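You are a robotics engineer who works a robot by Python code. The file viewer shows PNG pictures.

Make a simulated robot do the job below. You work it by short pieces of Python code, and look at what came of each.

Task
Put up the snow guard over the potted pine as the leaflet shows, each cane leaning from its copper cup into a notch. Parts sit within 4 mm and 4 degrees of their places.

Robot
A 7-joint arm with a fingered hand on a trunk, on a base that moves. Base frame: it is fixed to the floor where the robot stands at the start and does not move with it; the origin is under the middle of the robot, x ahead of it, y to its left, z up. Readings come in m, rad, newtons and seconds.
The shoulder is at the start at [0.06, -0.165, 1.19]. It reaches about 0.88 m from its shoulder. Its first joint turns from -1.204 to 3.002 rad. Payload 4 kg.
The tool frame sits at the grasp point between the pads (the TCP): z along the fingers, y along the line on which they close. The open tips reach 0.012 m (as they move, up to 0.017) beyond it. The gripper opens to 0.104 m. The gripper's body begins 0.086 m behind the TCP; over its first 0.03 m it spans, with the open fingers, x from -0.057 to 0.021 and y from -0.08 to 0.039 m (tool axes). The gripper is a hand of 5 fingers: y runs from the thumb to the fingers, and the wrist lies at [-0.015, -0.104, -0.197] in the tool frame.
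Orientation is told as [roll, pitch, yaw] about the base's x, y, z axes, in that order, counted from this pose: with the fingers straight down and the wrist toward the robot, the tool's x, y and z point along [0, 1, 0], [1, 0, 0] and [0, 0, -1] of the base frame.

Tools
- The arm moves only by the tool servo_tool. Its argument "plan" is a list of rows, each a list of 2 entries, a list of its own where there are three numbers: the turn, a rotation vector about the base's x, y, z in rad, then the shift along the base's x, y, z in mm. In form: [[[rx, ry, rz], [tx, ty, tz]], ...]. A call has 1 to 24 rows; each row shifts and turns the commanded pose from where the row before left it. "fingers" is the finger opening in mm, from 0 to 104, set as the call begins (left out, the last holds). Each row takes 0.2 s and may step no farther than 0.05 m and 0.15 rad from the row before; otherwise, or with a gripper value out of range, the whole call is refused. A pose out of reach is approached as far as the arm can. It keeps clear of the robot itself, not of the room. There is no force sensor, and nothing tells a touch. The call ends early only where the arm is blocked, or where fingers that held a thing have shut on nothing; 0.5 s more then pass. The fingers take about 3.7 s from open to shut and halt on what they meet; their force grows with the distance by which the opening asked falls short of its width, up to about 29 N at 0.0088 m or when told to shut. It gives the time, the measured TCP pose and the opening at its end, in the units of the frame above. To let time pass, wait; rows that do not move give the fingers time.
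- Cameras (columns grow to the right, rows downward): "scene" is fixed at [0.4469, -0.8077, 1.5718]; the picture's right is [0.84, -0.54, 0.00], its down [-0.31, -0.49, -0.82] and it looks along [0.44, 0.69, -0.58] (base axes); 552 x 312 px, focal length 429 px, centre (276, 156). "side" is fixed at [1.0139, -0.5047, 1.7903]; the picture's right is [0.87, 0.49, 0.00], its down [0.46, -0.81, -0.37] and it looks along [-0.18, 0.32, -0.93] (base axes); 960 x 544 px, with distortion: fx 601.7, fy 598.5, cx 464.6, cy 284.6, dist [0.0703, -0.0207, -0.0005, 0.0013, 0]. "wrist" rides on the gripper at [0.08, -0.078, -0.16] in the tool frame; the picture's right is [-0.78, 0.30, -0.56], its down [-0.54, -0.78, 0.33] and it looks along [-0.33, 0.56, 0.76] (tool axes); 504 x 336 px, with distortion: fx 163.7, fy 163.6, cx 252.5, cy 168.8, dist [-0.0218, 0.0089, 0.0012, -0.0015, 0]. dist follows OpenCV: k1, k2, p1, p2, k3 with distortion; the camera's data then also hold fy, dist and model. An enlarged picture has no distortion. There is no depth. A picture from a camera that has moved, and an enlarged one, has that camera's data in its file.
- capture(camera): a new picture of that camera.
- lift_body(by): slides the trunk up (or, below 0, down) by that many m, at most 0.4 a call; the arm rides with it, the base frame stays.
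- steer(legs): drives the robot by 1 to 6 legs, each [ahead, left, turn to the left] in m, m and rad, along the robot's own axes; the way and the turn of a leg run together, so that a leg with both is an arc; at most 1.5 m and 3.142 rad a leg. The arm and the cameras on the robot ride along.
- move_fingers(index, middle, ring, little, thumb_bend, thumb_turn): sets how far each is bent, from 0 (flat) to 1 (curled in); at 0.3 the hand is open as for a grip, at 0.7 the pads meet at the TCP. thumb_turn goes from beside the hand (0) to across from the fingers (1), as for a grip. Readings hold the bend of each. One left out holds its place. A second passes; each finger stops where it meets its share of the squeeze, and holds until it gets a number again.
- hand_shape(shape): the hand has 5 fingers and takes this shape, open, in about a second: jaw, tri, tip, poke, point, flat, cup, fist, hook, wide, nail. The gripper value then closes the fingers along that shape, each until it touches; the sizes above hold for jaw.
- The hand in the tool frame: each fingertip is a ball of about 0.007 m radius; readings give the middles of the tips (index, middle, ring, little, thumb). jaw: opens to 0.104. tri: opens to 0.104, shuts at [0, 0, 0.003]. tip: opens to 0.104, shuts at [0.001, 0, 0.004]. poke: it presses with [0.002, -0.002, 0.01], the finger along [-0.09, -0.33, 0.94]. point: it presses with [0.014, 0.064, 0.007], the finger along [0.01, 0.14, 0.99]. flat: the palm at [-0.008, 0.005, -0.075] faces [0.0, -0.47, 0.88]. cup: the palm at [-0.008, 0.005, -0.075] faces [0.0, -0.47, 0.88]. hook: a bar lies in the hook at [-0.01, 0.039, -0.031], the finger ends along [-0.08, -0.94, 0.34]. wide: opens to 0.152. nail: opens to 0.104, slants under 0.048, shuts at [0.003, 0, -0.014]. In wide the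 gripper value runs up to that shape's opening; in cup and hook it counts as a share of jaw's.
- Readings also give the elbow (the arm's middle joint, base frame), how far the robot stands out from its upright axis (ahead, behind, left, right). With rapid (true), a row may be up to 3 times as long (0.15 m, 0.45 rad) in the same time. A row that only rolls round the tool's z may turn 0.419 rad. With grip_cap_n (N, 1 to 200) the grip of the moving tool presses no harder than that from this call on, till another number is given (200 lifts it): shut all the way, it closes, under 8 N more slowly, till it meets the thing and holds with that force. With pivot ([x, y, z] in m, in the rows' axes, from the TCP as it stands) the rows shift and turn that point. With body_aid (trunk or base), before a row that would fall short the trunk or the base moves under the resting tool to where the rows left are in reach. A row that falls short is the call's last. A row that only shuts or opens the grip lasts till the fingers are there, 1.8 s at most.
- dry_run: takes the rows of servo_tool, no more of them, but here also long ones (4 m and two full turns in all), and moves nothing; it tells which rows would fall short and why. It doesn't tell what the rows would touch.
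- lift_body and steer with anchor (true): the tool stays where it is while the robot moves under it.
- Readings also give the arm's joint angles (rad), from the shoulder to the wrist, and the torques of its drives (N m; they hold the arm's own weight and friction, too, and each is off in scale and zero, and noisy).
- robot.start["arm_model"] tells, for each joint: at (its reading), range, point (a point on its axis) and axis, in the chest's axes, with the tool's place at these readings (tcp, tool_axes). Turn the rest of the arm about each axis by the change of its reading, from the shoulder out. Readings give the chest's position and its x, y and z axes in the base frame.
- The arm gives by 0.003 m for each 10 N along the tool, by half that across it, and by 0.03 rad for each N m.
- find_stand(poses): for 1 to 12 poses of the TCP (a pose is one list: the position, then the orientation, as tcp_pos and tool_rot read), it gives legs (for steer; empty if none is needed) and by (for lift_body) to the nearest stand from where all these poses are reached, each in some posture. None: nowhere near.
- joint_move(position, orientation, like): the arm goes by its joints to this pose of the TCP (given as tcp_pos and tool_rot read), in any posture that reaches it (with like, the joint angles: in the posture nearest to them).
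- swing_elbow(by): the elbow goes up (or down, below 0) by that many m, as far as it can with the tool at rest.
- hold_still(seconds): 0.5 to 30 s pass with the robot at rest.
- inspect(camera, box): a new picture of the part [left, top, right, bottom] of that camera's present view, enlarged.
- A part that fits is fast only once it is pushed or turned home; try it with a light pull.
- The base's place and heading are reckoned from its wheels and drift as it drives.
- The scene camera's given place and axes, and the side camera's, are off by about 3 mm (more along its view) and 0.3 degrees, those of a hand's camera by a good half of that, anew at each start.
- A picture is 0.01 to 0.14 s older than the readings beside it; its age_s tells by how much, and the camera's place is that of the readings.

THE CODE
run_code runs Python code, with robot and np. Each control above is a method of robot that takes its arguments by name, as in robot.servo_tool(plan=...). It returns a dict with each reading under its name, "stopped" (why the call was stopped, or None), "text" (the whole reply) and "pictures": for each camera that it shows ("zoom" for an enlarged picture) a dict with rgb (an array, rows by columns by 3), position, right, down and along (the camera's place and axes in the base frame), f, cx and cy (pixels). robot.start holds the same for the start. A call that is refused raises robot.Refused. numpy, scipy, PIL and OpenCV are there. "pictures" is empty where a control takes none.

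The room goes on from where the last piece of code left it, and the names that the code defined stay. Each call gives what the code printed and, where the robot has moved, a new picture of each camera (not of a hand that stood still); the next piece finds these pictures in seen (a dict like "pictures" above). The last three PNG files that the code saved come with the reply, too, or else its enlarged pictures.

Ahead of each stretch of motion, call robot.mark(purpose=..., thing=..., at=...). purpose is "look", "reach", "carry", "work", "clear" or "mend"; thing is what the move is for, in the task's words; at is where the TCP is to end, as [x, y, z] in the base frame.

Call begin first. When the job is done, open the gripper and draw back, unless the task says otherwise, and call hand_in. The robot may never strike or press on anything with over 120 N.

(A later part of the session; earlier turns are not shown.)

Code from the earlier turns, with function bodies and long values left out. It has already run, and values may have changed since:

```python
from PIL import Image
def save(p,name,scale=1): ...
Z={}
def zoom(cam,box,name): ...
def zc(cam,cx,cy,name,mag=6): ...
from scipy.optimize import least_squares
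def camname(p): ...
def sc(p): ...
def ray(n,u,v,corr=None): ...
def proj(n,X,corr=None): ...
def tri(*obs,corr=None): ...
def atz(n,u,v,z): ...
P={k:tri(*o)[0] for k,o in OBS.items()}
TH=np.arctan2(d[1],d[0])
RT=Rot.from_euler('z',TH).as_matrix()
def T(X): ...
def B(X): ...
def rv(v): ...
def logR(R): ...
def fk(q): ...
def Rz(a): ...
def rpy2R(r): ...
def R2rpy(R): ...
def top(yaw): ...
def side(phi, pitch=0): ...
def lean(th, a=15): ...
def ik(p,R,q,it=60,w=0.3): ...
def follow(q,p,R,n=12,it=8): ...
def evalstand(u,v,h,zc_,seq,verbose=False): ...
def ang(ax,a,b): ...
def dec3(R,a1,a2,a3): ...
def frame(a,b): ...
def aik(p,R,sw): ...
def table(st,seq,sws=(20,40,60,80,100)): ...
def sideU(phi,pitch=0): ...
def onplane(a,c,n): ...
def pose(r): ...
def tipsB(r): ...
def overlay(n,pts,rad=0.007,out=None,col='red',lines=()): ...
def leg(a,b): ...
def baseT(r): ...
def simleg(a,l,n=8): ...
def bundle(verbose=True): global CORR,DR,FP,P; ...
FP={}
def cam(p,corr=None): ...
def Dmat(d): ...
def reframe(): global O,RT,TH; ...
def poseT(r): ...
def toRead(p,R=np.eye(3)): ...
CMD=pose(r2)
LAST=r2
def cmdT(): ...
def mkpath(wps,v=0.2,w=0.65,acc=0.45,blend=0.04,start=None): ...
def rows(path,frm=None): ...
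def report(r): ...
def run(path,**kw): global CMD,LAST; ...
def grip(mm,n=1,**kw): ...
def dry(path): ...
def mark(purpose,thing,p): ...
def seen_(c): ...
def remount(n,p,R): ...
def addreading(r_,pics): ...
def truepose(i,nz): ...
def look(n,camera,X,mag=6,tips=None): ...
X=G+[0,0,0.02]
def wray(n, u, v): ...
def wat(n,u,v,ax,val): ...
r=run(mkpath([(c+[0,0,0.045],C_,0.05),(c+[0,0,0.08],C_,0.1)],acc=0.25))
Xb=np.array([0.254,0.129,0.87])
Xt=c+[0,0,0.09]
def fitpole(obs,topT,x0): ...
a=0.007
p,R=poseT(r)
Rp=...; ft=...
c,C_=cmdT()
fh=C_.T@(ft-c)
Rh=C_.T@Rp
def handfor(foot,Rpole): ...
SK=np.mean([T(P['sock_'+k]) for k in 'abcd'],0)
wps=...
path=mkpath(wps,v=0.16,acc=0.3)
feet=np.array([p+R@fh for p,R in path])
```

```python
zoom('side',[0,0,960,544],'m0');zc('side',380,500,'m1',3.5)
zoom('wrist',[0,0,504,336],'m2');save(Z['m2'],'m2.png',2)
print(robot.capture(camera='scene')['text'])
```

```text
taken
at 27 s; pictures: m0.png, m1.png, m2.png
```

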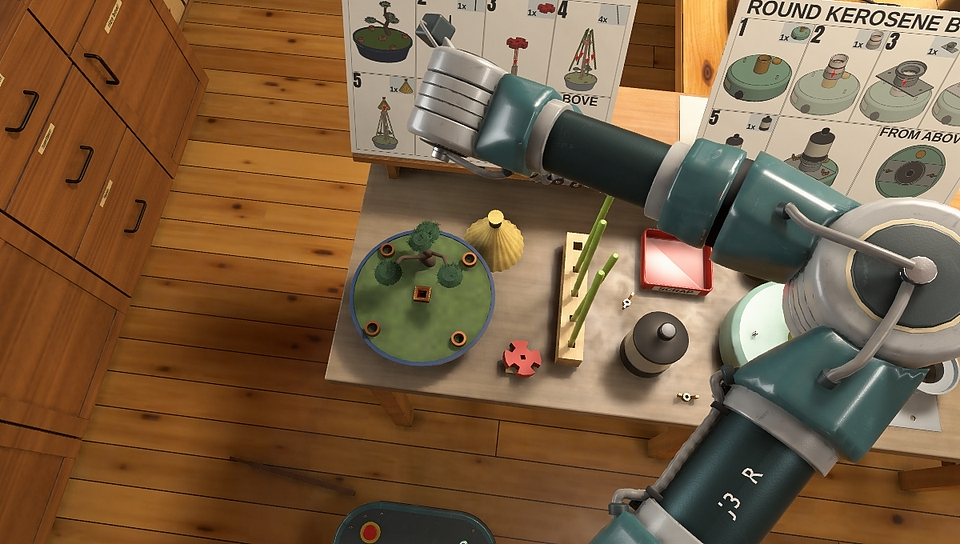

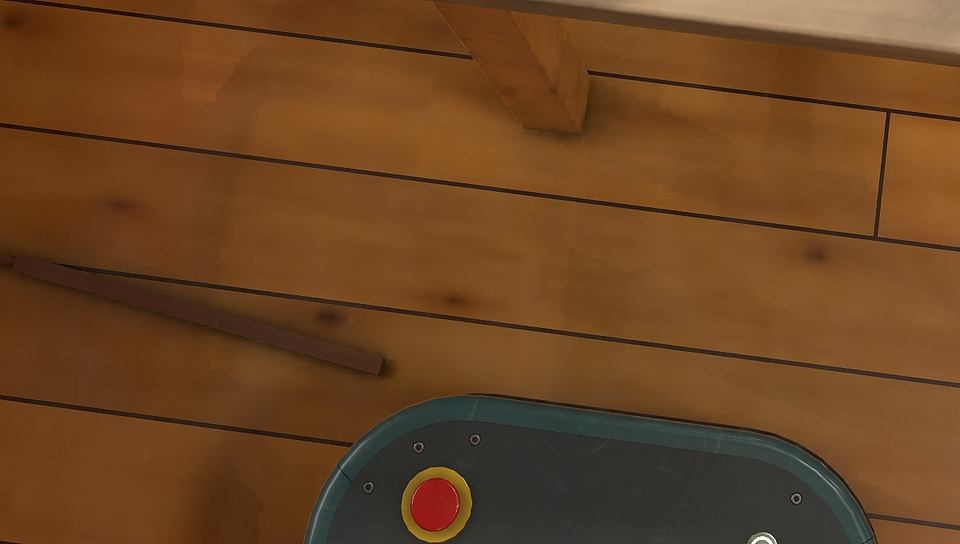

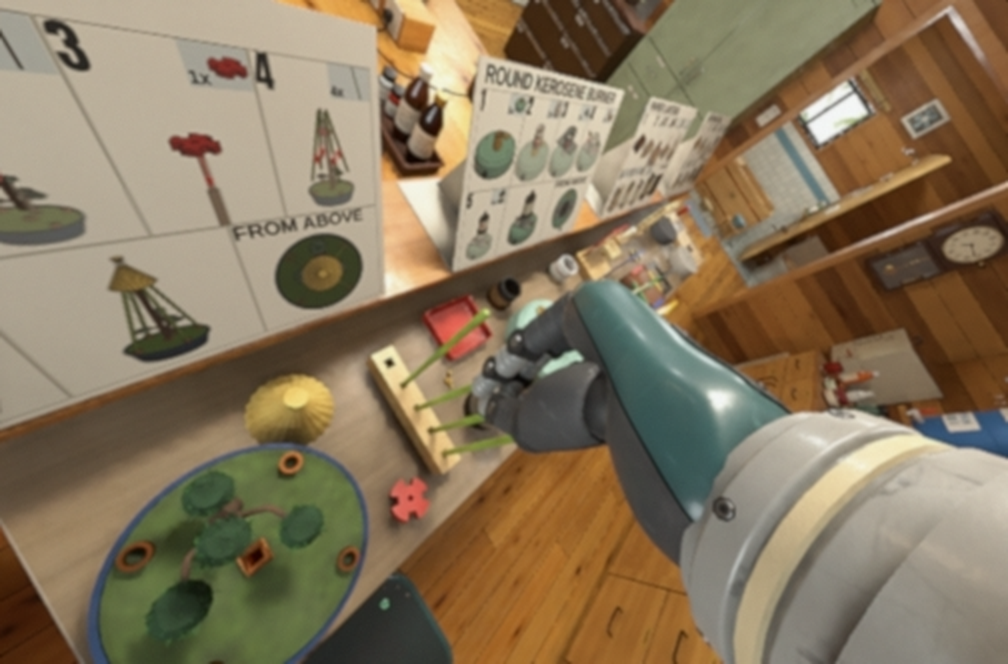

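```python
zc('side',292,476,'m3',6)
a0=np.asarray(Z['dfull']['rgb']).astype(int);a1=np.asarray(Z['m0']['rgb']).astype(int)
Image.fromarray(np.clip(np.abs(a0-a1)*3,0,255).astype(np.uint8)).save('diff.png')
zc('side',540,345,'colb')
print(T(atz('m0',229,458,0.011)),T(atz('m0',355,493,0.014)))
```

```text
[-0.5731 -0.2542  0.011 ] [-0.2004 -0.3022  0.014 ]
at 27 s; pictures: m3.png, diff.png, colb.png
```

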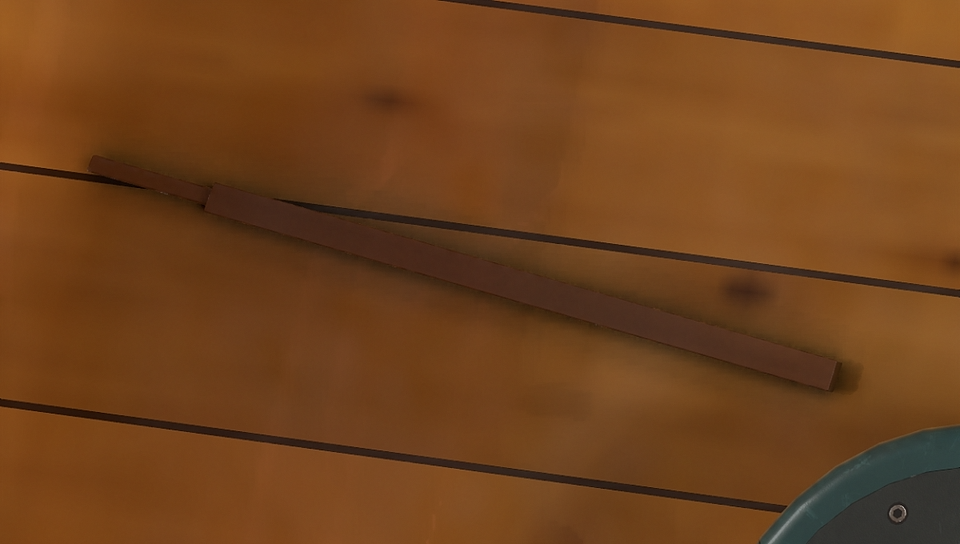

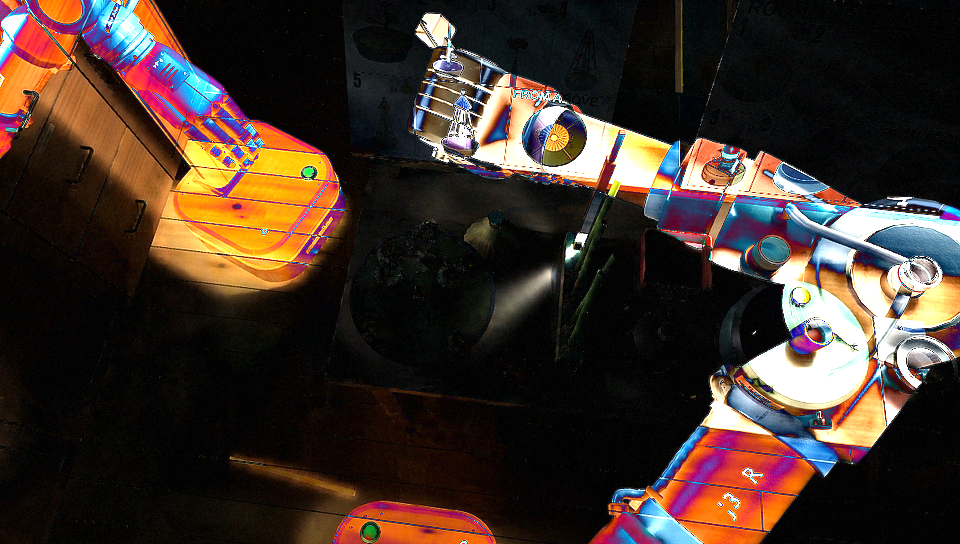

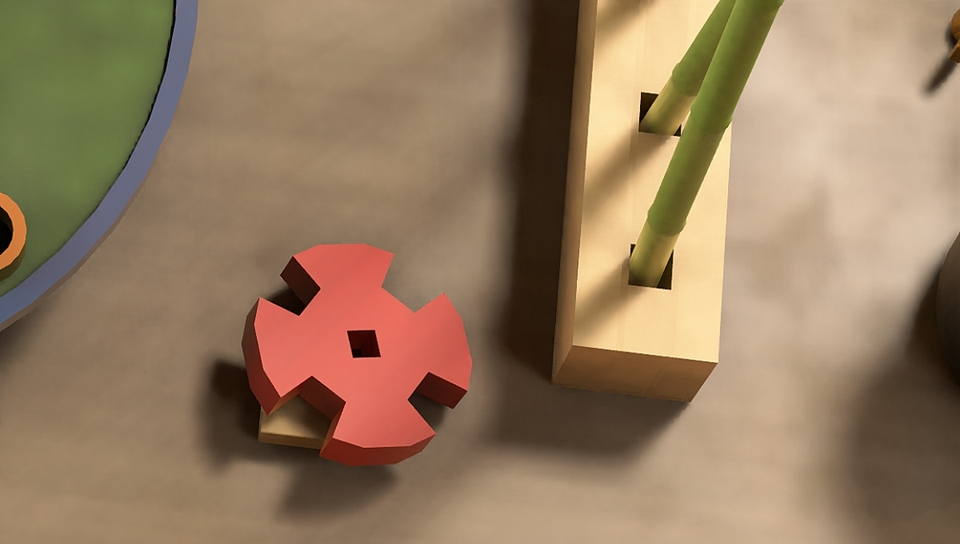

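```python
F0=T(atz('m3',833,377,0.014));F1=T(atz('m3',92,163,0.011));FS=T(atz('m3',209,196,0.014));print(F0,F1,FS,np.linalg.norm(F1-F0),np.linalg.norm(FS-F0))
dF=(F1-F0)*[1,1,0];dF/=np.linalg.norm(dF);psi=np.degrees(np.arctan2(dF[1],dF[0]))-90;print(psi)
def tab2(st,seq,sws=(20,40,60,80,100,120)):
    u,v,h,z=st;Rc=Rz(h);c=np.array([u,v,z]);print(st)
    for k,(p,R) in seq:
        line=k.ljust(8)
        for sw in sws:
            S=[s for s in aik(Rc.T@(np.array(p)-c),Rc.T@R,sw) if s[1][4]+s[1][6]<-1.5]
            if not S: line+='      -                   |';continue
            s=max(S,key=lambda s:s[0]);line+='%5.2f'%s[0]+np.array2string(s[1][4:],precision=1,floatmode='fixed',sign=' ')+'|'
        print(line)
GF=F0+dF*0.185;GF[2]=0.012
for st in [(-0.42,-0.76,105,0.55),(-0.5,-0.76,90,0.55),(-0.35,-0.78,100,0.55),(-0.35,-0.78,100,0.51)]:
    tab2(st,[('floor',(GF,top(psi))),('up',(GF+[0,0,0.3],top(psi)))])
for st in [(0,-0.52,90,1.35),(0,-0.6,90,1.35),(-0.1,-0.55,80,1.35),(0,-0.55,90,1.15),(0.1,-0.6,100,1.2)]:
    tab2(st,[('S%d'%a,([0,0,1.03],side(a))) for a in (90,120,150,180)])
```

```text
[-0.2025 -0.3035  0.014 ] [-0.5708 -0.2525  0.011 ] [-0.5108 -0.2605  0.014 ] 0.37182935865147637 0.31121377939356065
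82.12458398430724
(-0.42, -0.76, 105, 0.55)
floor         -                   |      -                   |      -                   |-0.20[-3.1  1.2 -1.4]|-0.09[-3.0  1.2 -1.1]| 0.01[-2.9  1.1 -0.8]|
up            -                   |-0.06[-2.9  2.1 -2.1]| 0.07[-2.6  1.9 -1.8]| 0.20[-2.4  1.7 -1.5]| 0.20[-2.3  1.5 -1.3]| 0.18[-2.2  1.2 -1.1]|
(-0.5, -0.76, 90, 0.55)
floor         -                   |      -                   |-0.25[-3.1  1.1 -1.9]|-0.17[-3.0  1.1 -1.6]|-0.10[-3.0  1.0 -1.3]|-0.04[-2.9  1.0 -1.0]|
up      -0.18[-3.0  2.0 -2.6]| 0.08[-2.8  1.9 -2.3]| 0.23[-2.6  1.8 -2.0]| 0.28[-2.4  1.6 -1.7]| 0.28[-2.3  1.3 -1.5]| 0.24[-2.2  1.1 -1.3]|
(-0.35, -0.78, 100, 0.55)
floor         -                   |      -                   |-0.24[-3.1  1.3 -1.6]|-0.08[-2.9  1.2 -1.3]| 0.07[-2.8  1.2 -1.1]| 0.21[-2.7  1.1 -0.8]|
up            -                   |-0.06[-2.9  2.1 -2.1]| 0.07[-2.6  1.9 -1.8]| 0.25[-2.4  1.8 -1.5]| 0.42[-2.2  1.5 -1.3]| 0.39[-2.1  1.3 -1.1]|
(-0.35, -0.78, 100, 0.51)
floor         -                   |      -                   |-0.19[-3.1  1.4 -1.6]|-0.03[-2.9  1.3 -1.4]| 0.12[-2.7  1.2 -1.1]| 0.22[-2.6  1.1 -0.8]|
up            -                   |-0.14[-2.9  2.1 -2.1]|-0.01[-2.6  2.0 -1.8]| 0.20[-2.3  1.8 -1.5]| 0.41[-2.1  1.6 -1.3]| 0.41[-2.0  1.3 -1.2]|
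(0, -0.52, 90, 1.35)
S90           -                   |-0.08[-1.0 -1.9 -3.1]|-0.09[-0.7 -2.1 -2.9]|-0.22[-0.3 -2.2 -2.6]|-0.25[-3.0  2.3  0.8]|-0.17[-2.6  2.2  1.1]|
S120          -                   |-0.09[-1.2 -1.2 -3.1]| 0.05[-1.0 -1.5 -3.0]| 0.23[-0.8 -1.7 -2.8]| 0.14[-0.5 -1.9 -2.5]| 0.04[-0.2 -2.0 -2.3]|
S150          -                   | 0.03[-1.3 -0.3 -3.0]| 0.21[-1.3 -0.6 -2.8]| 0.36[-1.2 -0.8 -2.6]| 0.51[-1.1 -1.1 -2.5]| 0.20[-0.9 -1.3 -2.3]|
S180    -0.08[-1.4  0.8 -3.1]|      -                   |      -                   | 0.25[-2.6 -0.4 -1.2]| 0.82[-2.0 -0.6 -1.6]| 0.37[-1.7 -0.8 -1.7]|
(0, -0.6, 90, 1.35)
S90     -0.13[-1.3 -1.5 -3.1]|-0.04[-1.0 -1.7 -3.0]| 0.11[-0.7 -1.9 -2.9]| 0.02[-0.4 -2.0 -2.7]|-0.02[ 0.0 -2.0 -2.5]| 0.02[-2.8  2.0  0.9]|
S120          -                   |-0.08[-1.1 -1.1 -3.1]| 0.07[-0.9 -1.3 -2.9]| 0.24[-0.7 -1.5 -2.8]| 0.38[-0.5 -1.6 -2.6]| 0.19[-0.2 -1.7 -2.3]|
S150     0.57[-2.3  0.0 -2.2]| 0.11[-1.3 -0.2 -2.9]| 0.31[-1.3 -0.5 -2.7]| 0.47[-1.2 -0.7 -2.5]| 0.62[-1.0 -0.9 -2.4]| 0.28[-0.9 -1.2 -2.2]|
S180          -                   |      -                   |      -                   | 0.09[-2.8 -0.5 -1.0]| 0.65[-2.2 -0.6 -1.3]| 0.41[-1.8 -0.8 -1.5]|
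(-0.1, -0.55, 80, 1.35)
S90           -                   |-0.08[-1.1 -1.6 -3.1]| 0.07[-0.8 -1.8 -2.9]| 0.03[-0.5 -2.0 -2.7]|-0.05[-0.1 -2.1 -2.5]|-0.04[ 0.2 -2.0 -2.2]|
S120          -                   |-0.08[-1.2 -0.9 -3.1]| 0.07[-1.0 -1.1 -2.9]| 0.24[-0.9 -1.3 -2.8]| 0.44[-0.7 -1.5 -2.6]| 0.16[-0.5 -1.7 -2.3]|
S150     0.02[-1.5  0.3 -3.0]|      -                   | 0.68[-1.7 -0.3 -2.3]| 0.67[-1.5 -0.5 -2.3]| 0.73[-1.3 -0.8 -2.2]| 0.30[-1.1 -1.0 -2.1]|
S180          -                   |      -                   |      -                   |-0.21[-3.1 -0.6 -0.7]| 0.33[-2.5 -0.7 -1.1]| 0.43[-2.1 -0.9 -1.3]|
(0, -0.55, 90, 1.15)
S90           -                   |      -                   |      -                   |-0.33[-0.3 -2.3 -3.1]|-0.36[-3.0  2.4  0.5]|-0.25[-2.5  2.3  0.8]|
S120          -                   |      -                   |      -                   |-0.12[-0.4 -1.8 -3.1]| 0.15[-0.2 -1.9 -2.8]| 0.12[ 0.0 -1.9 -2.5]|
S150    -0.10[-3.0  0.7 -1.4]|      -                   |      -                   |-0.12[-0.5 -0.9 -3.1]| 0.23[-0.5 -1.0 -2.8]| 0.20[-0.5 -1.2 -2.5]|
S180     0.60[-1.8  0.9 -2.3]| 0.60[-1.7  0.6 -2.2]| 0.60[-1.5  0.3 -2.2]| 0.11[-2.8 -0.1 -0.8]| 0.60[-1.6 -0.3 -1.7]| 0.21[-1.5 -0.6 -1.7]|
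(0.1, -0.6, 100, 1.2)
S90           -                   |      -                   |      -                   |-0.24[-0.3 -2.2 -3.0]|-0.25[-3.0  2.3  0.5]|-0.16[-2.5  2.2  0.8]|
S120          -                   |      -                   |      -                   |-0.02[-0.4 -1.8 -3.0]| 0.14[-0.2 -1.9 -2.7]| 0.13[ 0.1 -1.9 -2.4]|
S150          -                   |      -                   |      -                   |-0.01[-0.6 -1.0 -3.0]| 0.28[-0.5 -1.2 -2.7]| 0.25[-0.4 -1.3 -2.4]|
S180     0.64[-1.9  0.7 -2.4]| 0.76[-1.8  0.4 -2.2]| 0.76[-1.8  0.1 -1.9]| 0.76[-1.3 -0.2 -2.2]| 0.76[-1.3 -0.4 -2.0]| 0.28[-1.2 -0.7 -1.9]|
at 27 s; pictures: none, as the robot has not moved
```

```python
def tab3(st,seq,sws=(0,20,40,60,80,100)):
    u,v,h,z=st;Rc=Rz(h);c=np.array([u,v,z]);print(st)
    for k,(p,R) in seq:
        line=k.ljust(8)
        for sw in sws:
            S=[s for s in aik(Rc.T@(np.array(p)-c),Rc.T@R,sw) if s[1][4]+s[1][6]>-1.5]
            if not S: line+='      -              |';continue
            s=max(S,key=lambda s:s[0]);line+='%5.2f'%s[0]+np.array2string(s[1][4:],precision=1,floatmode='fixed',sign=' ')+'|'
        print(line)
for st in [(-0.42,-0.76,105,0.55),(-0.3,-0.75,110,0.55)]:
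    tab3(st,[('floor',(GF,top(psi))),('up',(GF+[0,0,0.2],top(psi))),('upS',(GF+[0,0,0.35],side(180)))])
seq=[('sockS%d'%a,([0,0,1.03],side(a))) for a in (90,180)]+[('col',([0.18,-0.076,0.8],rv([-0.2,0,0])@top(100))),('colP',([0,0,1.19],top(180)))]
seq+=[('c4_%d'%a,([0.25,-0.04,1.0],side(a))) for a in (80,110)]+[('c1',([0.26,0.09,1.0],side(110)))]
seq+=[('NW%d'%a,([-0.04,0.04,1.0],lean(135)@side(a))) for a in (45,60)]+[('NWU45',([-0.04,0.04,1.0],lean(135)@sideU(45))),('NE',([0.04,0.04,1.0],lean(45)@side(140))),('SW',([-0.04,-0.04,1.0],lean(225)@side(90))),('cap',([0.108,0.138,0.875],top(110))),('capup',([0,0,1.31],top(150)))]
for st in [(0,-0.55,90,1.35),(-0.12,-0.55,85,1.3),(-0.2,-0.52,75,1.25)]: tab3(st,seq)
```

```text
(-0.42, -0.76, 105, 0.55)
floor    0.41[-0.3 -1.1  0.6]| 0.66[-0.3 -1.1  0.9]| 0.76[-0.1 -1.2  1.2]| 0.76[-0.0 -1.2  1.5]| 0.76[ 0.1 -1.2  1.7]| 0.66[ 0.2 -1.2  2.0]|
up       0.29[-0.3 -1.7  0.4]| 0.24[-0.1 -1.8  0.7]| 0.24[ 0.1 -1.8  1.0]| 0.29[ 0.3 -1.7  1.3]| 0.29[ 0.5 -1.6  1.6]| 0.29[ 0.6 -1.4  1.9]|
upS      0.37[ 1.4 -1.3  0.5]| 0.39[ 1.5 -1.0  0.6]| 0.39[ 1.7 -0.7  0.5]| 0.39[ 2.1 -0.4  0.3]| 0.39[ 0.1  0.2  2.4]| 0.39[ 1.1  0.4  1.5]|
(-0.3, -0.75, 110, 0.55)
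floor    0.40[-0.5 -1.2  0.9]| 0.62[-0.3 -1.3  1.2]| 0.62[-0.2 -1.4  1.4]| 0.60[ 0.0 -1.4  1.7]| 0.63[ 0.2 -1.4  2.0]| 0.53[ 0.4 -1.3  2.2]|
up       0.23[-0.5 -1.8  0.6]| 0.12[-0.2 -1.9  0.9]| 0.09[ 0.0 -1.9  1.2]| 0.14[ 0.3 -1.9  1.6]| 0.27[ 0.5 -1.7  1.9]| 0.42[ 0.7 -1.6  2.1]|
upS      0.29[ 1.2 -1.0  0.6]| 0.29[ 1.2 -0.7  0.8]| 0.29[ 1.1 -0.4  1.1]| 0.29[ 0.1 -0.1  2.2]| 0.29[ 2.1  0.3  0.4]| 0.29[ 2.0  0.6  0.7]|
(0, -0.55, 90, 1.35)
sockS90  0.29[ 1.6  1.4 -0.1]| 0.39[ 1.8  1.6 -0.0]| 0.17[ 2.1  1.8  0.1]|-0.01[ 2.4  2.0  0.2]|-0.13[ 2.8  2.1  0.5]|      -              |
sockS180 0.41[ 1.5 -1.0  0.1]| 0.64[ 1.8 -0.8  0.0]| 0.67[ 2.2 -0.6 -0.1]| 0.40[-0.3  0.4  2.6]| 1.00[ 0.5  0.4  2.0]| 0.84[ 1.0  0.6  1.6]|
col      0.41[ 0.2 -1.2 -0.3]| 0.65[ 0.3 -1.2 -0.1]| 0.88[ 0.4 -1.1  0.2]| 0.94[ 0.5 -0.9  0.5]| 0.94[ 0.6 -0.8  0.7]| 0.88[ 0.6 -0.7  1.1]|
colP    -0.15[-2.3  2.2  2.2]| 0.05[-2.0  2.0  2.4]| 0.28[-1.7  1.7  2.5]| 0.52[-1.5  1.5  2.5]| 0.76[ 1.9 -1.2 -0.7]| 0.71[-0.9  1.0  2.3]|
c4_80    0.43[ 1.6  1.0  0.0]| 0.67[ 1.8  1.3  0.1]| 0.48[ 2.0  1.5  0.1]| 0.25[ 2.2  1.8  0.3]| 0.05[ 2.5  2.0  0.5]|-0.08[ 2.8  2.1  0.7]|
c4_110   0.33[ 0.8  0.1  0.8]| 0.59[ 1.6  0.3  0.2]| 0.69[ 1.7  0.6  0.3]| 0.69[ 1.9  0.9  0.3]| 0.69[ 2.0  1.2  0.5]| 0.60[ 2.2  1.4  0.6]|
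c1       0.41[ 1.3  0.1  0.2]| 0.64[ 1.7  0.4  0.2]| 0.86[ 1.8  0.6  0.3]| 0.87[ 2.0  0.8  0.4]| 0.70[ 2.2  1.0  0.5]| 0.52[ 2.3  1.2  0.7]|
NW45          -              |      -              |      -              |      -              |      -              |      -              |
NW60          -              |      -              |      -              |      -              |      -              |      -              |
NWU45    0.25[-1.8 -0.9  0.4]| 0.39[-1.5 -1.1  0.4]| 0.48[-1.3 -1.3  0.4]| 0.51[-1.0 -1.5  0.5]| 0.35[ 2.4  1.7 -2.5]| 0.23[-0.4 -1.8  0.8]|
NE       0.40[-0.6  0.3  1.9]| 0.62[ 0.6  0.3  1.0]| 0.82[ 1.2  0.5  0.6]| 0.98[ 1.6  0.7  0.5]| 1.01[ 1.8  1.0  0.5]| 0.69[ 2.0  1.2  0.6]|
SW       0.27[ 1.8  1.5 -0.1]| 0.23[ 2.1  1.8 -0.0]| 0.04[ 2.4  2.0  0.2]|-0.10[ 2.7  2.1  0.4]|-0.27[ 3.1  2.2  0.7]|      -              |
cap      0.39[ 0.2 -1.0 -0.4]| 0.55[ 0.4 -0.9 -0.2]| 0.68[ 0.6 -0.8 -0.0]| 0.79[ 0.8 -0.7  0.1]| 0.85[ 1.0 -0.6  0.3]| 0.80[ 1.2 -0.5  0.4]|
capup   -0.20[-2.5  2.2  2.8]|-0.01[-2.2  2.0  3.0]| 0.22[ 1.2 -1.8 -0.1]| 0.48[ 1.5 -1.5 -0.0]| 0.74[ 1.7 -1.3 -0.0]| 0.84[ 2.0 -1.0 -0.1]|
(-0.12, -0.55, 85, 1.3)
sockS90  0.39[ 1.7  1.1 -0.3]| 0.59[ 1.9  1.4 -0.2]| 0.37[ 2.1  1.6 -0.1]| 0.15[ 2.3  1.9  0.1]|-0.03[ 2.6  2.0  0.3]|-0.12[ 3.0  2.1  0.6]|
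sockS180 0.47[ 1.5 -1.3  0.2]| 0.70[ 1.8 -1.1  0.2]| 0.76[ 2.1 -0.8  0.1]| 0.33[ 2.5 -0.6 -0.2]| 0.45[-0.0  0.6  2.6]| 0.86[ 0.6  0.6  2.1]|
col      0.47[ 0.3 -1.4 -0.6]| 0.69[ 0.5 -1.3 -0.3]| 0.83[ 0.6 -1.2 -0.1]| 0.96[ 0.8 -1.0  0.1]| 0.96[ 0.9 -0.8  0.3]| 0.96[ 1.0 -0.6  0.5]|
colP    -0.29[-2.2  2.3  2.1]|-0.08[-1.9  2.1  2.3]| 0.14[-1.6  1.9  2.3]| 0.37[-1.3  1.6  2.3]| 0.59[-1.1  1.4  2.2]| 0.77[-0.8  1.2  2.1]|
c4_80    0.38[ 1.8  0.6 -0.2]| 0.65[ 1.9  0.9 -0.1]| 0.68[ 2.0  1.1 -0.0]| 0.62[ 2.2  1.4  0.1]| 0.40[ 2.4  1.6  0.3]| 0.23[ 2.6  1.8  0.6]|
c4_110   0.34[ 1.2 -0.3  0.4]| 0.59[ 0.6 -0.1  1.2]| 0.69[ 2.1  0.2 -0.0]| 0.69[ 1.9  0.5  0.3]| 0.69[ 2.0  0.8  0.5]| 0.69[ 2.1  1.0  0.7]|
c1       0.48[ 1.0 -0.2  0.5]| 0.56[-0.6 -0.1  2.4]| 0.86[ 2.0  0.3  0.1]| 0.84[ 2.0  0.5  0.4]| 0.74[ 2.1  0.7  0.6]| 0.61[ 2.2  0.9  0.8]|
NW45    -0.03[ 1.8  1.9  0.4]|-0.05[ 2.1  2.1  0.5]|-0.13[ 2.5  2.1  0.5]|-0.18[ 2.9  2.2  0.7]|      -              |      -              |
NW60     0.08[ 1.7  1.7  0.3]| 0.11[ 2.0  1.9  0.3]|-0.04[ 2.3  2.0  0.4]|-0.14[ 2.7  2.2  0.6]|-0.27[ 3.1  2.2  0.8]|      -              |
NWU45    0.36[-1.6 -0.6  0.2]| 0.56[-1.4 -0.8  0.2]| 0.71[-1.2 -1.1  0.3]| 0.68[-1.0 -1.3  0.4]| 0.47[-0.8 -1.5  0.6]| 0.30[ 2.6  1.7 -2.4]|
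NE       0.40[ 1.7 -0.5 -0.3]| 0.60[ 2.3 -0.2 -0.6]| 0.88[ 0.6  0.2  1.3]| 0.92[ 1.3  0.4  0.8]| 0.92[ 1.6  0.7  0.7]| 0.89[ 1.8  0.9  0.7]|
SW       0.40[ 1.9  1.4 -0.4]| 0.39[ 2.1  1.6 -0.2]| 0.16[ 2.3  1.8 -0.1]|-0.02[ 2.6  2.0  0.2]|-0.12[ 3.0  2.1  0.5]|      -              |
cap      0.47[ 0.4 -1.1 -0.6]| 0.63[ 0.6 -1.0 -0.5]| 0.77[ 0.8 -0.9 -0.3]| 0.88[ 1.1 -0.8 -0.2]| 0.90[ 1.3 -0.7 -0.1]| 0.84[ 1.6 -0.5 -0.1]|
capup   -0.27[-2.3  2.3  2.7]|-0.07[-2.0  2.1  2.8]| 0.17[ 1.4 -1.8 -0.2]| 0.41[ 1.7 -1.6 -0.2]| 0.64[ 1.9 -1.4 -0.3]| 0.63[ 2.2 -1.2 -0.4]|
(-0.2, -0.52, 75, 1.25)
sockS90  0.41[ 1.9  0.9 -0.5]| 0.53[ 2.0  1.2 -0.4]| 0.52[ 2.1  1.5 -0.2]| 0.28[ 2.3  1.7 -0.0]| 0.09[ 2.6  1.9  0.2]|-0.03[ 2.9  2.0  0.5]|
sockS180 0.49[ 1.5 -1.4  0.3]| 0.72[ 1.8 -1.2  0.3]| 0.77[ 2.1 -1.0  0.2]| 0.39[ 2.5 -0.8 -0.0]| 0.21[-0.2  0.7  2.8]| 0.58[ 0.4  0.7  2.4]|
col      0.45[ 0.3 -1.6 -0.7]| 0.56[ 0.6 -1.5 -0.5]| 0.71[ 0.8 -1.3 -0.3]| 0.90[ 0.9 -1.1 -0.1]| 0.98[ 1.1 -0.9  0.1]| 0.96[ 1.3 -0.7  0.2]|
colP    -0.37[-2.1  2.4  2.1]|-0.17[-1.8  2.2  2.2]| 0.04[-1.5  2.0  2.2]| 0.25[-1.2  1.8  2.2]| 0.44[-1.0  1.6  2.1]| 0.59[-0.7  1.4  1.9]|
c4_80    0.39[-0.9 -0.5  2.4]| 0.62[ 2.2  0.7 -0.4]| 0.62[ 2.2  0.9 -0.2]| 0.57[ 2.3  1.2  0.0]| 0.44[ 2.4  1.4  0.2]| 0.27[ 2.6  1.5  0.5]|
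c4_110   0.42[ 1.1 -0.6  0.6]| 0.67[ 1.0 -0.3  0.9]| 0.70[ 0.2 -0.1  2.0]| 0.65[ 2.2  0.3  0.1]| 0.70[ 2.1  0.5  0.5]| 0.70[ 2.1  0.8  0.7]|
c1       0.52[ 1.0 -0.4  0.6]| 0.73[ 0.7 -0.2  1.2]| 0.33[-0.5 -0.2  2.7]| 0.70[ 2.2  0.3  0.3]| 0.72[ 2.1  0.5  0.6]| 0.65[ 2.2  0.7  0.8]|
NW45     0.02[ 1.7  1.9  0.1]|-0.04[ 2.0  2.1  0.2]|-0.20[ 2.4  2.2  0.3]|-0.30[ 2.8  2.3  0.5]|      -              |      -              |
NW60     0.13[ 1.7  1.6  0.0]| 0.17[ 1.9  1.8  0.1]|-0.03[ 2.2  2.0  0.2]|-0.18[ 2.6  2.2  0.4]|-0.25[ 3.0  2.3  0.7]|      -              |
NWU45    0.38[-1.2 -0.4 -0.2]| 0.61[-1.2 -0.7 -0.0]| 0.67[-1.1 -0.9  0.1]| 0.67[-1.0 -1.2  0.3]| 0.60[-0.8 -1.4  0.5]| 0.41[-0.7 -1.6  0.7]|
NE       0.42[ 1.5 -0.7 -0.1]| 0.67[ 1.8 -0.4 -0.1]| 0.48[-0.6  0.2  2.5]| 0.86[ 1.0  0.2  1.2]| 0.86[ 1.4  0.5  0.9]| 0.86[ 1.7  0.7  0.9]|
SW       0.40[-1.1 -1.2  2.5]| 0.40[ 2.2  1.5 -0.4]| 0.26[ 2.4  1.7 -0.2]| 0.07[ 2.6  1.9  0.0]|-0.05[ 2.9  2.1  0.3]|      -              |
cap      0.45[ 0.4 -1.2 -0.7]| 0.60[ 0.7 -1.2 -0.6]| 0.73[ 0.9 -1.1 -0.4]| 0.84[ 1.2 -0.9 -0.3]| 0.89[ 1.5 -0.8 -0.3]| 0.82[ 1.8 -0.6 -0.3]|
capup   -0.30[-2.2  2.3  2.6]|-0.11[-1.9  2.1  2.7]| 0.10[-1.6  1.9  2.8]| 0.32[ 1.8 -1.7 -0.4]| 0.52[ 2.1 -1.5 -0.5]| 0.48[ 2.4 -1.3 -0.6]|
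at 27 s; pictures: none, as the robot has not moved
```

```python
def baseT(r):
    x,y,h=r['robot x, y, heading'];A,t=Dmat(DR[-1]);q=T(A@np.array([x,y,0])+t);return (q[0],q[1],np.degrees(h+DR[-1][2]-TH))
def took(r):
    global CMD,LAST
    LAST=r;CMD=pose(r);print(r['stopped'],'base',np.round(baseT(r),3),'tcp',poseT(r)[0],r['joint angles'],r['trunk travel left (down, up)'])
    assert not r['stopped'];return r
mark('mend','pole',GF)
b=baseT(LAST);print(b)
wp=[b,(b[0]-0.01,-0.64,92),(-0.42,-0.76,105)]
r=took(robot.steer(legs=[leg(a,b) for a,b in zip(wp,wp[1:])]))
```

```text
(np.float64(0.0007561626865184479), np.float64(-0.5141393388125374), np.float64(89.8330501799637))
None base [ -0.412  -0.764 104.673] tcp [-0.406  -0.1895  1.1965] [1.929, 0.634, -1.885, 1.85, -1.869, 1.77, -0.962] [-0.844, 0.066]
at 31 s; pictures: scene, wrist, side
```

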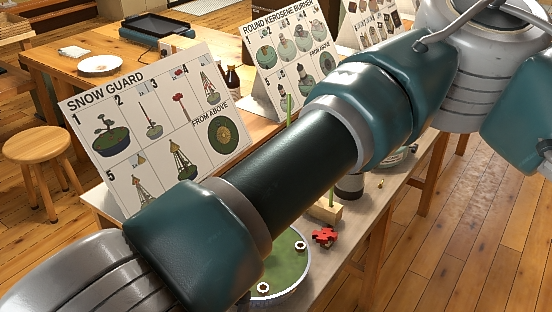

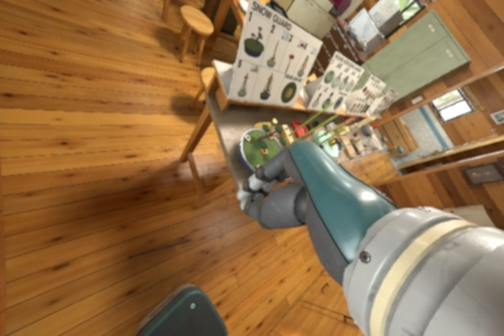

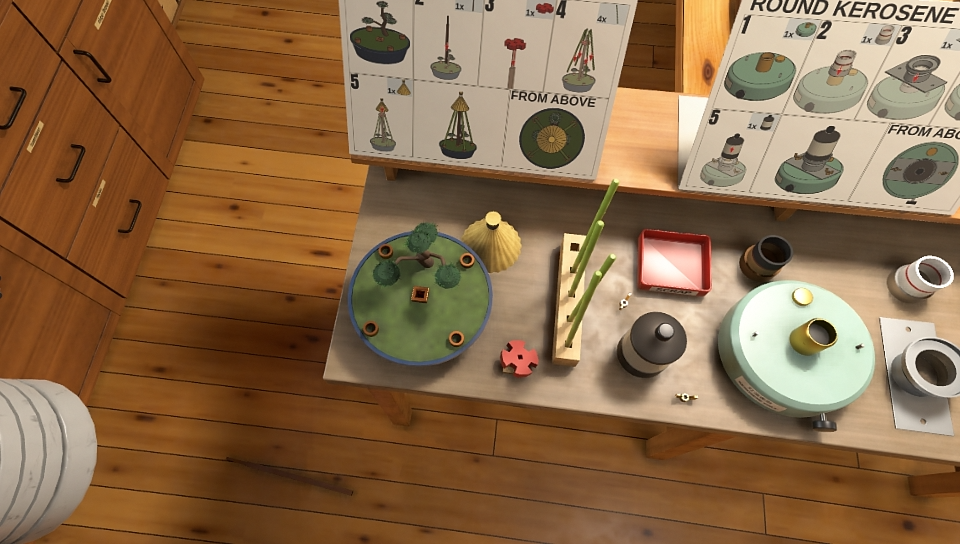

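```python
def chestT(r):
    A,t=Dmat(DR[-1]);return T(A@np.array(r['chest position'])+t),RT.T@A@np.array(r['chest axes']).T
cc_,Rc=chestT(r)
tp=np.array([GF[0],GF[1],0.95]);tR=top(psi)
S=[s for s in aik(Rc.T@(tp-cc_),Rc.T@tR,55) if s[1][4]+s[1][6]>-1.5];s=max(S,key=lambda s:s[0]);ql=s[1];print(s[0],ql)
qa=np.array(r['joint angles'])
for f in np.linspace(0,1,11):
    t,M,pts,_=fk(qa+(ql-qa)*f);print(round(f,1),(Rc@t+cc_).round(2),'wrist',(Rc@pts[5]+cc_).round(2),'elbow',(Rc@pts[3]+cc_).round(2))
```

```text
0.40496051691319446 [ 0.3638  0.7198 -0.8269  2.1083  0.1297 -1.5937  1.3035]
0.0 [-0.41 -0.19  1.2 ] wrist [-0.47 -0.28  1.39] elbow [-0.16 -0.35  1.44]
0.1 [-0.51 -0.25  1.14] wrist [-0.47 -0.29  1.36] elbow [-0.16 -0.34  1.4 ]
0.2 [-0.59 -0.31  1.14] wrist [-0.47 -0.3   1.33] elbow [-0.16 -0.34  1.36]
0.3 [-0.66 -0.35  1.18] wrist [-0.47 -0.31  1.3 ] elbow [-0.15 -0.34  1.32]
0.4 [-0.69 -0.34  1.23] wrist [-0.47 -0.32  1.28] elbow [-0.15 -0.35  1.28]
0.5 [-0.68 -0.29  1.26] wrist [-0.46 -0.33  1.25] elbow [-0.14 -0.36  1.24]
0.6 [-0.65 -0.23  1.25] wrist [-0.45 -0.34  1.23] elbow [-0.13 -0.38  1.2 ]
0.7 [-0.59 -0.19  1.19] wrist [-0.44 -0.35  1.21] elbow [-0.13 -0.41  1.17]
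0.8 [-0.53 -0.18  1.11] wrist [-0.42 -0.36  1.19] elbow [-0.11 -0.44  1.14]
0.9 [-0.46 -0.21  1.02] wrist [-0.4  -0.37  1.17] elbow [-0.1  -0.47  1.12]
1.0 [-0.39 -0.28  0.95] wrist [-0.39 -0.38  1.15] elbow [-0.09 -0.5   1.1 ]
at 31 s; pictures: none, as the robot has not moved
```

```python
def jmove(p,R,like):
    q,Q=toRead(np.array(p,float),R);return took(robot.joint_move(position=q.tolist(),orientation=R2rpy(Q).tolist(),like=[float(x) for x in like]))
try:
    r=jmove(tp,tR,ql);print(r['text'])
except robot.Refused as e: print('refused',e)
```

```text
None base [ -0.412  -0.764 104.673] tcp [-0.3858 -0.2779  0.9505] [0.375, 0.728, -0.84, 2.11, 0.134, -1.593, 1.316] [-0.844, 0.066]
time: 36.5
tcp_pos: [0.5201, -0.6222, 0.9505]
tool_rot: [0.004, 0.002, 1.799]
grip_width: 0.0001
shape: tri
bend: [0.7, 0.71, 0.99, 1.0, 0.7, 1.0]
fingertips: [[0.0091, 0.0033, 0.0038], [-0.0085, 0.0031, 0.0042], [-0.0249, -0.006, -0.0607], [-0.0363, -0.007, -0.0666], [-0.0007, -0.0053, 0.0018]]
joint angles: [0.375, 0.728, -0.84, 2.11, 0.134, -1.593, 1.316]
joint torques: [9.23, 5.76, 6.04, 4.74, -0.74, 0.23, 0.14]
elbow: [0.8757, -0.7231, 1.1067]
trunk travel left (down, up): [-0.844, 0.066]
robot x, y, heading: [0.6697, -1.0853, 2.194]
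stands out: [0.504, 0.24, 0.24, 0.46]
chest position: [0.6699, -1.0818, 1.3491]
chest axes: [[-0.5874, 0.8093, -0.0017], [-0.8093, -0.5874, 0.0025], [0.0011, 0.0029, 1.0]]
at 37 s; pictures: scene, wrist, side
```

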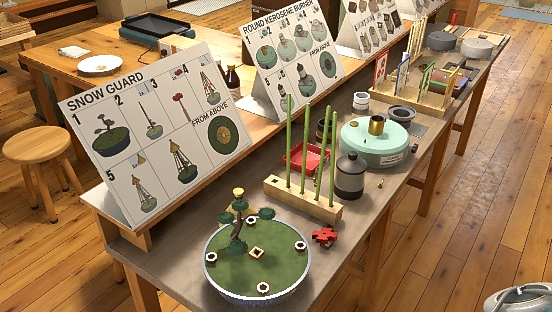

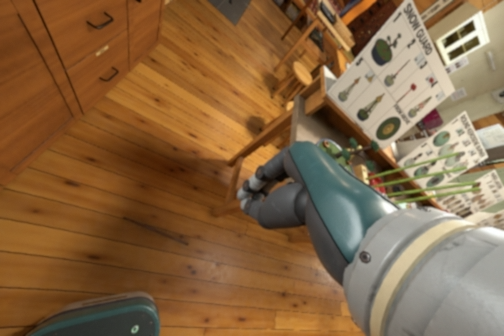

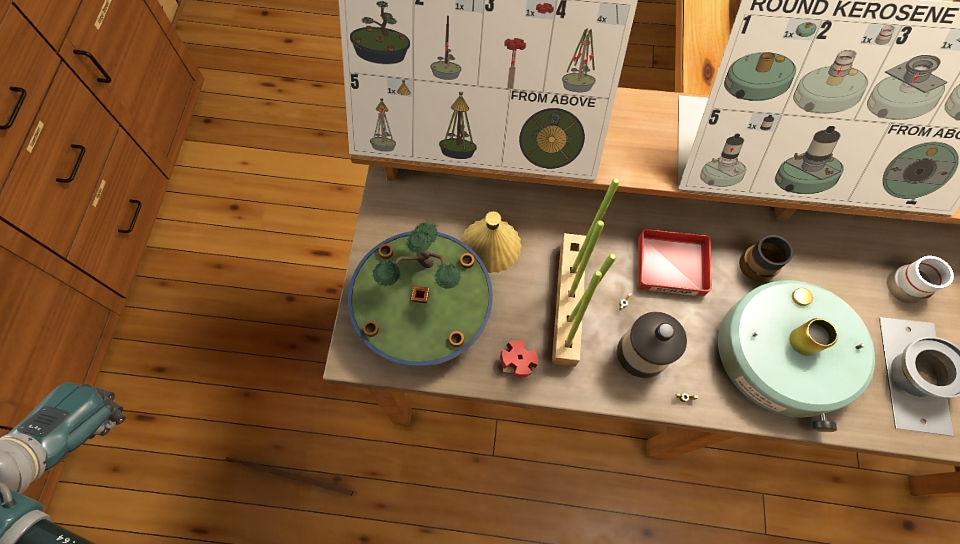

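```python
r=took(robot.lift_body(by=-0.4));r=took(robot.lift_body(by=-0.4));rA=r
zoom('wrist',[0,0,504,336],'fA');remount('fA',*pose(r));save(Z['fA'],'fA.png',2)
look('fAd','side',poseT(r)[0]+[0,0,0.04],6,r)
```

```text
None base [ -0.412  -0.764 104.673] tcp [-0.3862 -0.2795  0.5513] [0.37, 0.728, -0.834, 2.112, 0.133, -1.593, 1.314] [-0.444, 0.466]
None base [ -0.412  -0.764 104.673] tcp [-0.3869 -0.2788  0.1508] [0.372, 0.728, -0.833, 2.11, 0.136, -1.592, 1.311] [-0.044, 0.866]
at 47 s; pictures: scene, wrist, side, fA.png, fAd.png
```

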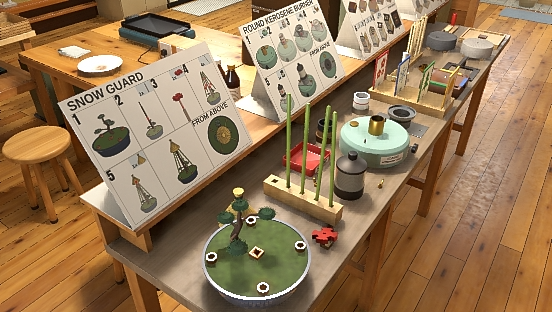

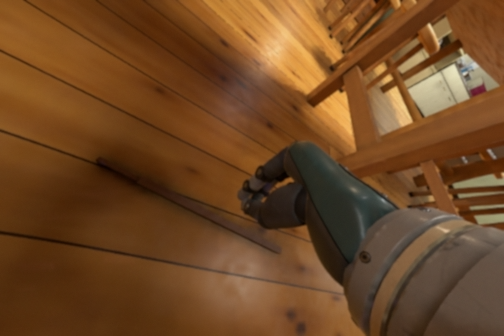

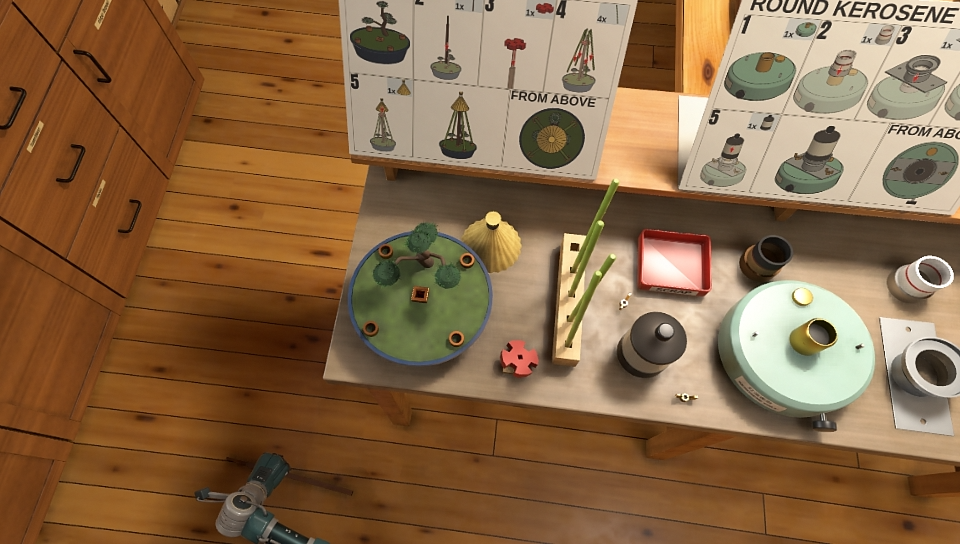

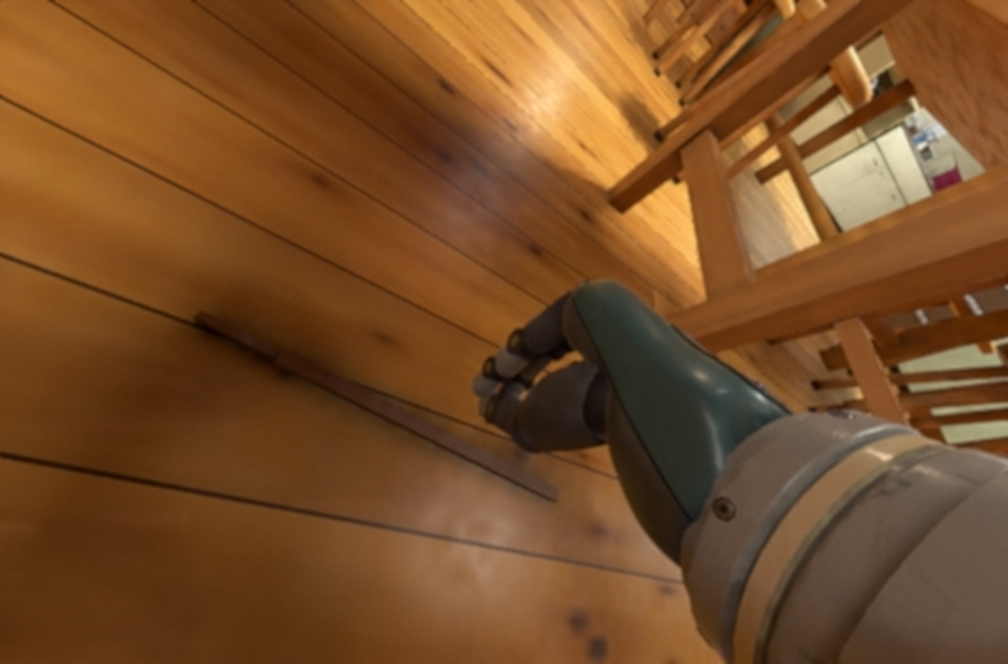

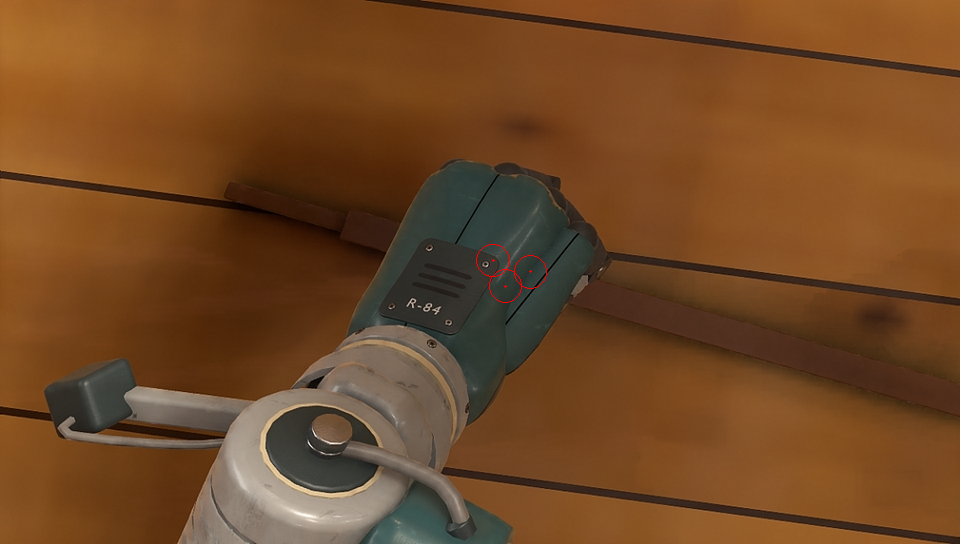

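```python
p,R=poseT(rA)
for k,uv in {'s1':(391,306.5),'s2':(448.5,322.5),'s3':(429,247.5),'s4':(485.5,264),'r1':(431.5,343.5)}.items():
    X=p+R@FP[k];print(k,(T(atz('fAd',*uv,X[2]))-X)*1000)
def bright(n,g=0.6):
    p=dict(Z[n]);p['rgb']=255*(np.asarray(p['rgb'])/255.)**g;save(p,n+'.png',sc(p))
zc('wrist',130,175,'fA1',5);zc('wrist',250,235,'fA2',5)
for n in ['fA1','fA2']: remount(n,*pose(rA));bright(n)
```

```text
s1 [0.8604 0.3439 0.    ]
s2 [1.1434 0.4988 0.    ]
s3 [ 0.8198  0.6926 -0.    ]
s4 [1.123  0.7277 0.    ]
r1 [1.0839 0.5819 0.    ]
at 47 s; pictures: fA1.png, fA2.png
```

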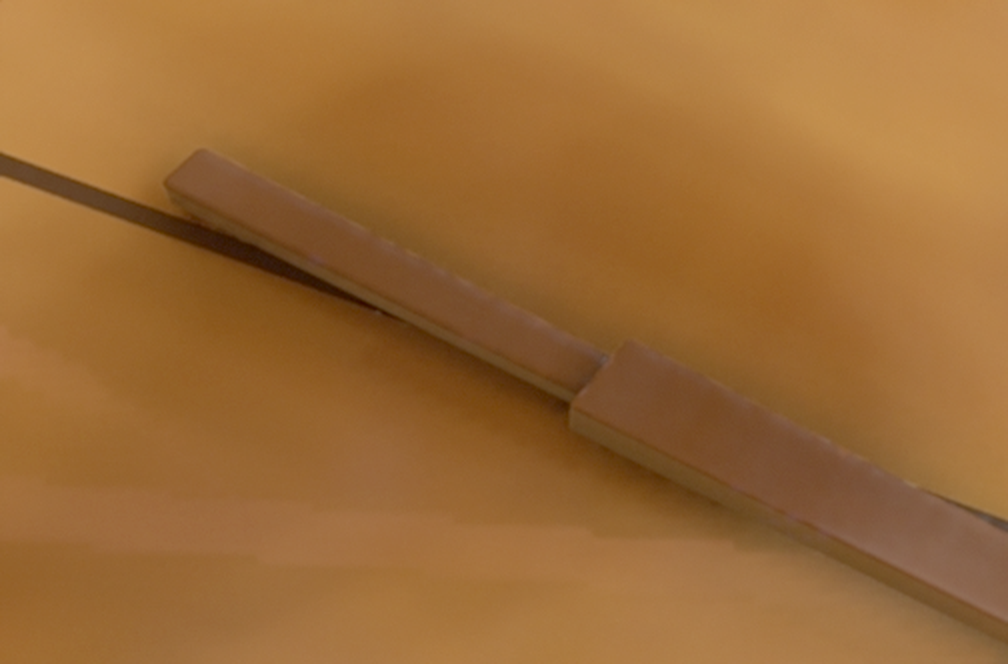

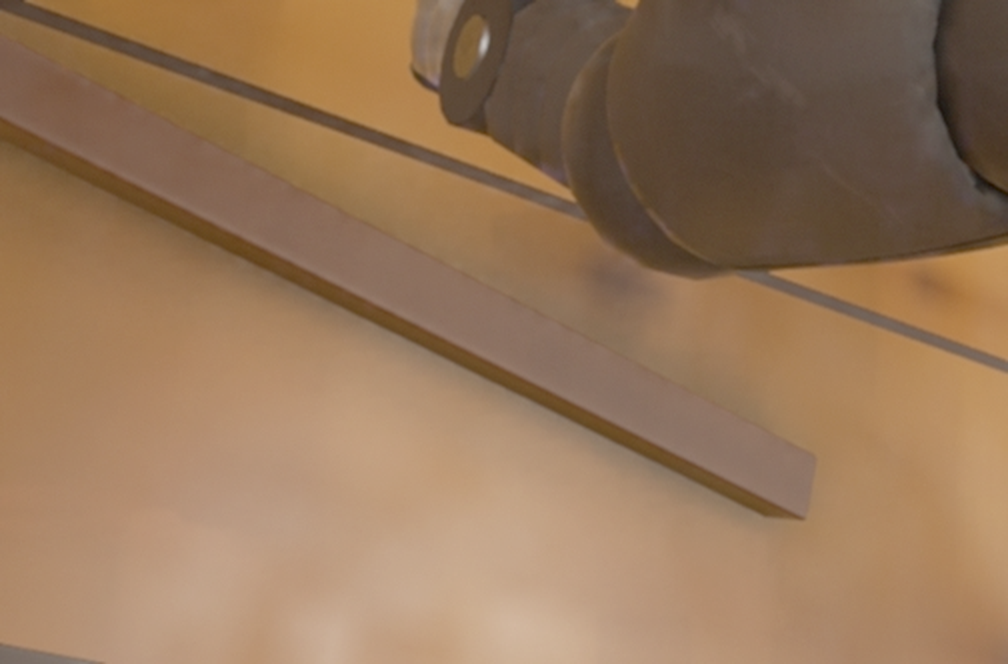

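```python
a=T(atz('fA2',810.5,487,0.014));b=T(atz('fA1',600,372,0.014));c=T(atz('fA1',182,165,0.011));print(a,b,c,np.linalg.norm(a-b),np.linalg.norm(a-c));print(F0,FS,F1)
GF=F0+dF*0.225;GF[2]=0.012;print(GF)
assert np.linalg.norm(b-FS)<0.006
mark('mend','pole',GF)
r=run(mkpath([(GF+[0,0,0.06],top(psi)),(GF+[0,0,0.022],top(psi),0.08)],v=0.15),fingers=32);rB=r
look('fBw','wrist',GF+[0.01,0,0.01],3.5);bright('fBw')
look('fBw2','wrist',FS,5);bright('fBw2');look('fBd','side',GF+[0,0,0.05],6)
```

```text
[-0.2044 -0.3037  0.014 ] [-0.5114 -0.2614  0.014 ] [-0.5721 -0.2529  0.011 ] 0.30987190254333463 0.371237521994553
[-0.2025 -0.3035  0.014 ] [-0.5108 -0.2605  0.014 ] [-0.5708 -0.2525  0.011 ]
[-0.4254 -0.2726  0.012 ]
t 49.8 stopped None tcp [-0.4236 -0.2717  0.0338] err mm [ 1.8  1.  -0.2] deg [ 0.15 -0.19  0.26] grip 0.0309 
 q [0.325, 0.557, -0.951, 1.754, -0.056, -1.344, 1.381] tq [10.18, 4.04, 5.74, 5.03, -0.59, 0.22, 0.05] trunk [-0.044, 0.866] 
 tips [[0.0081, 0.0232, 0.0037], [-0.0093, 0.0237, 0.0044], [-0.0242, -0.0061, -0.0549], [-0.0359, -0.0078, -0.062], [0.0, -0.0239, 0.0037]]
at 50 s; pictures: scene, wrist, side, fBw.png, fBw2.png, fBd.png
```

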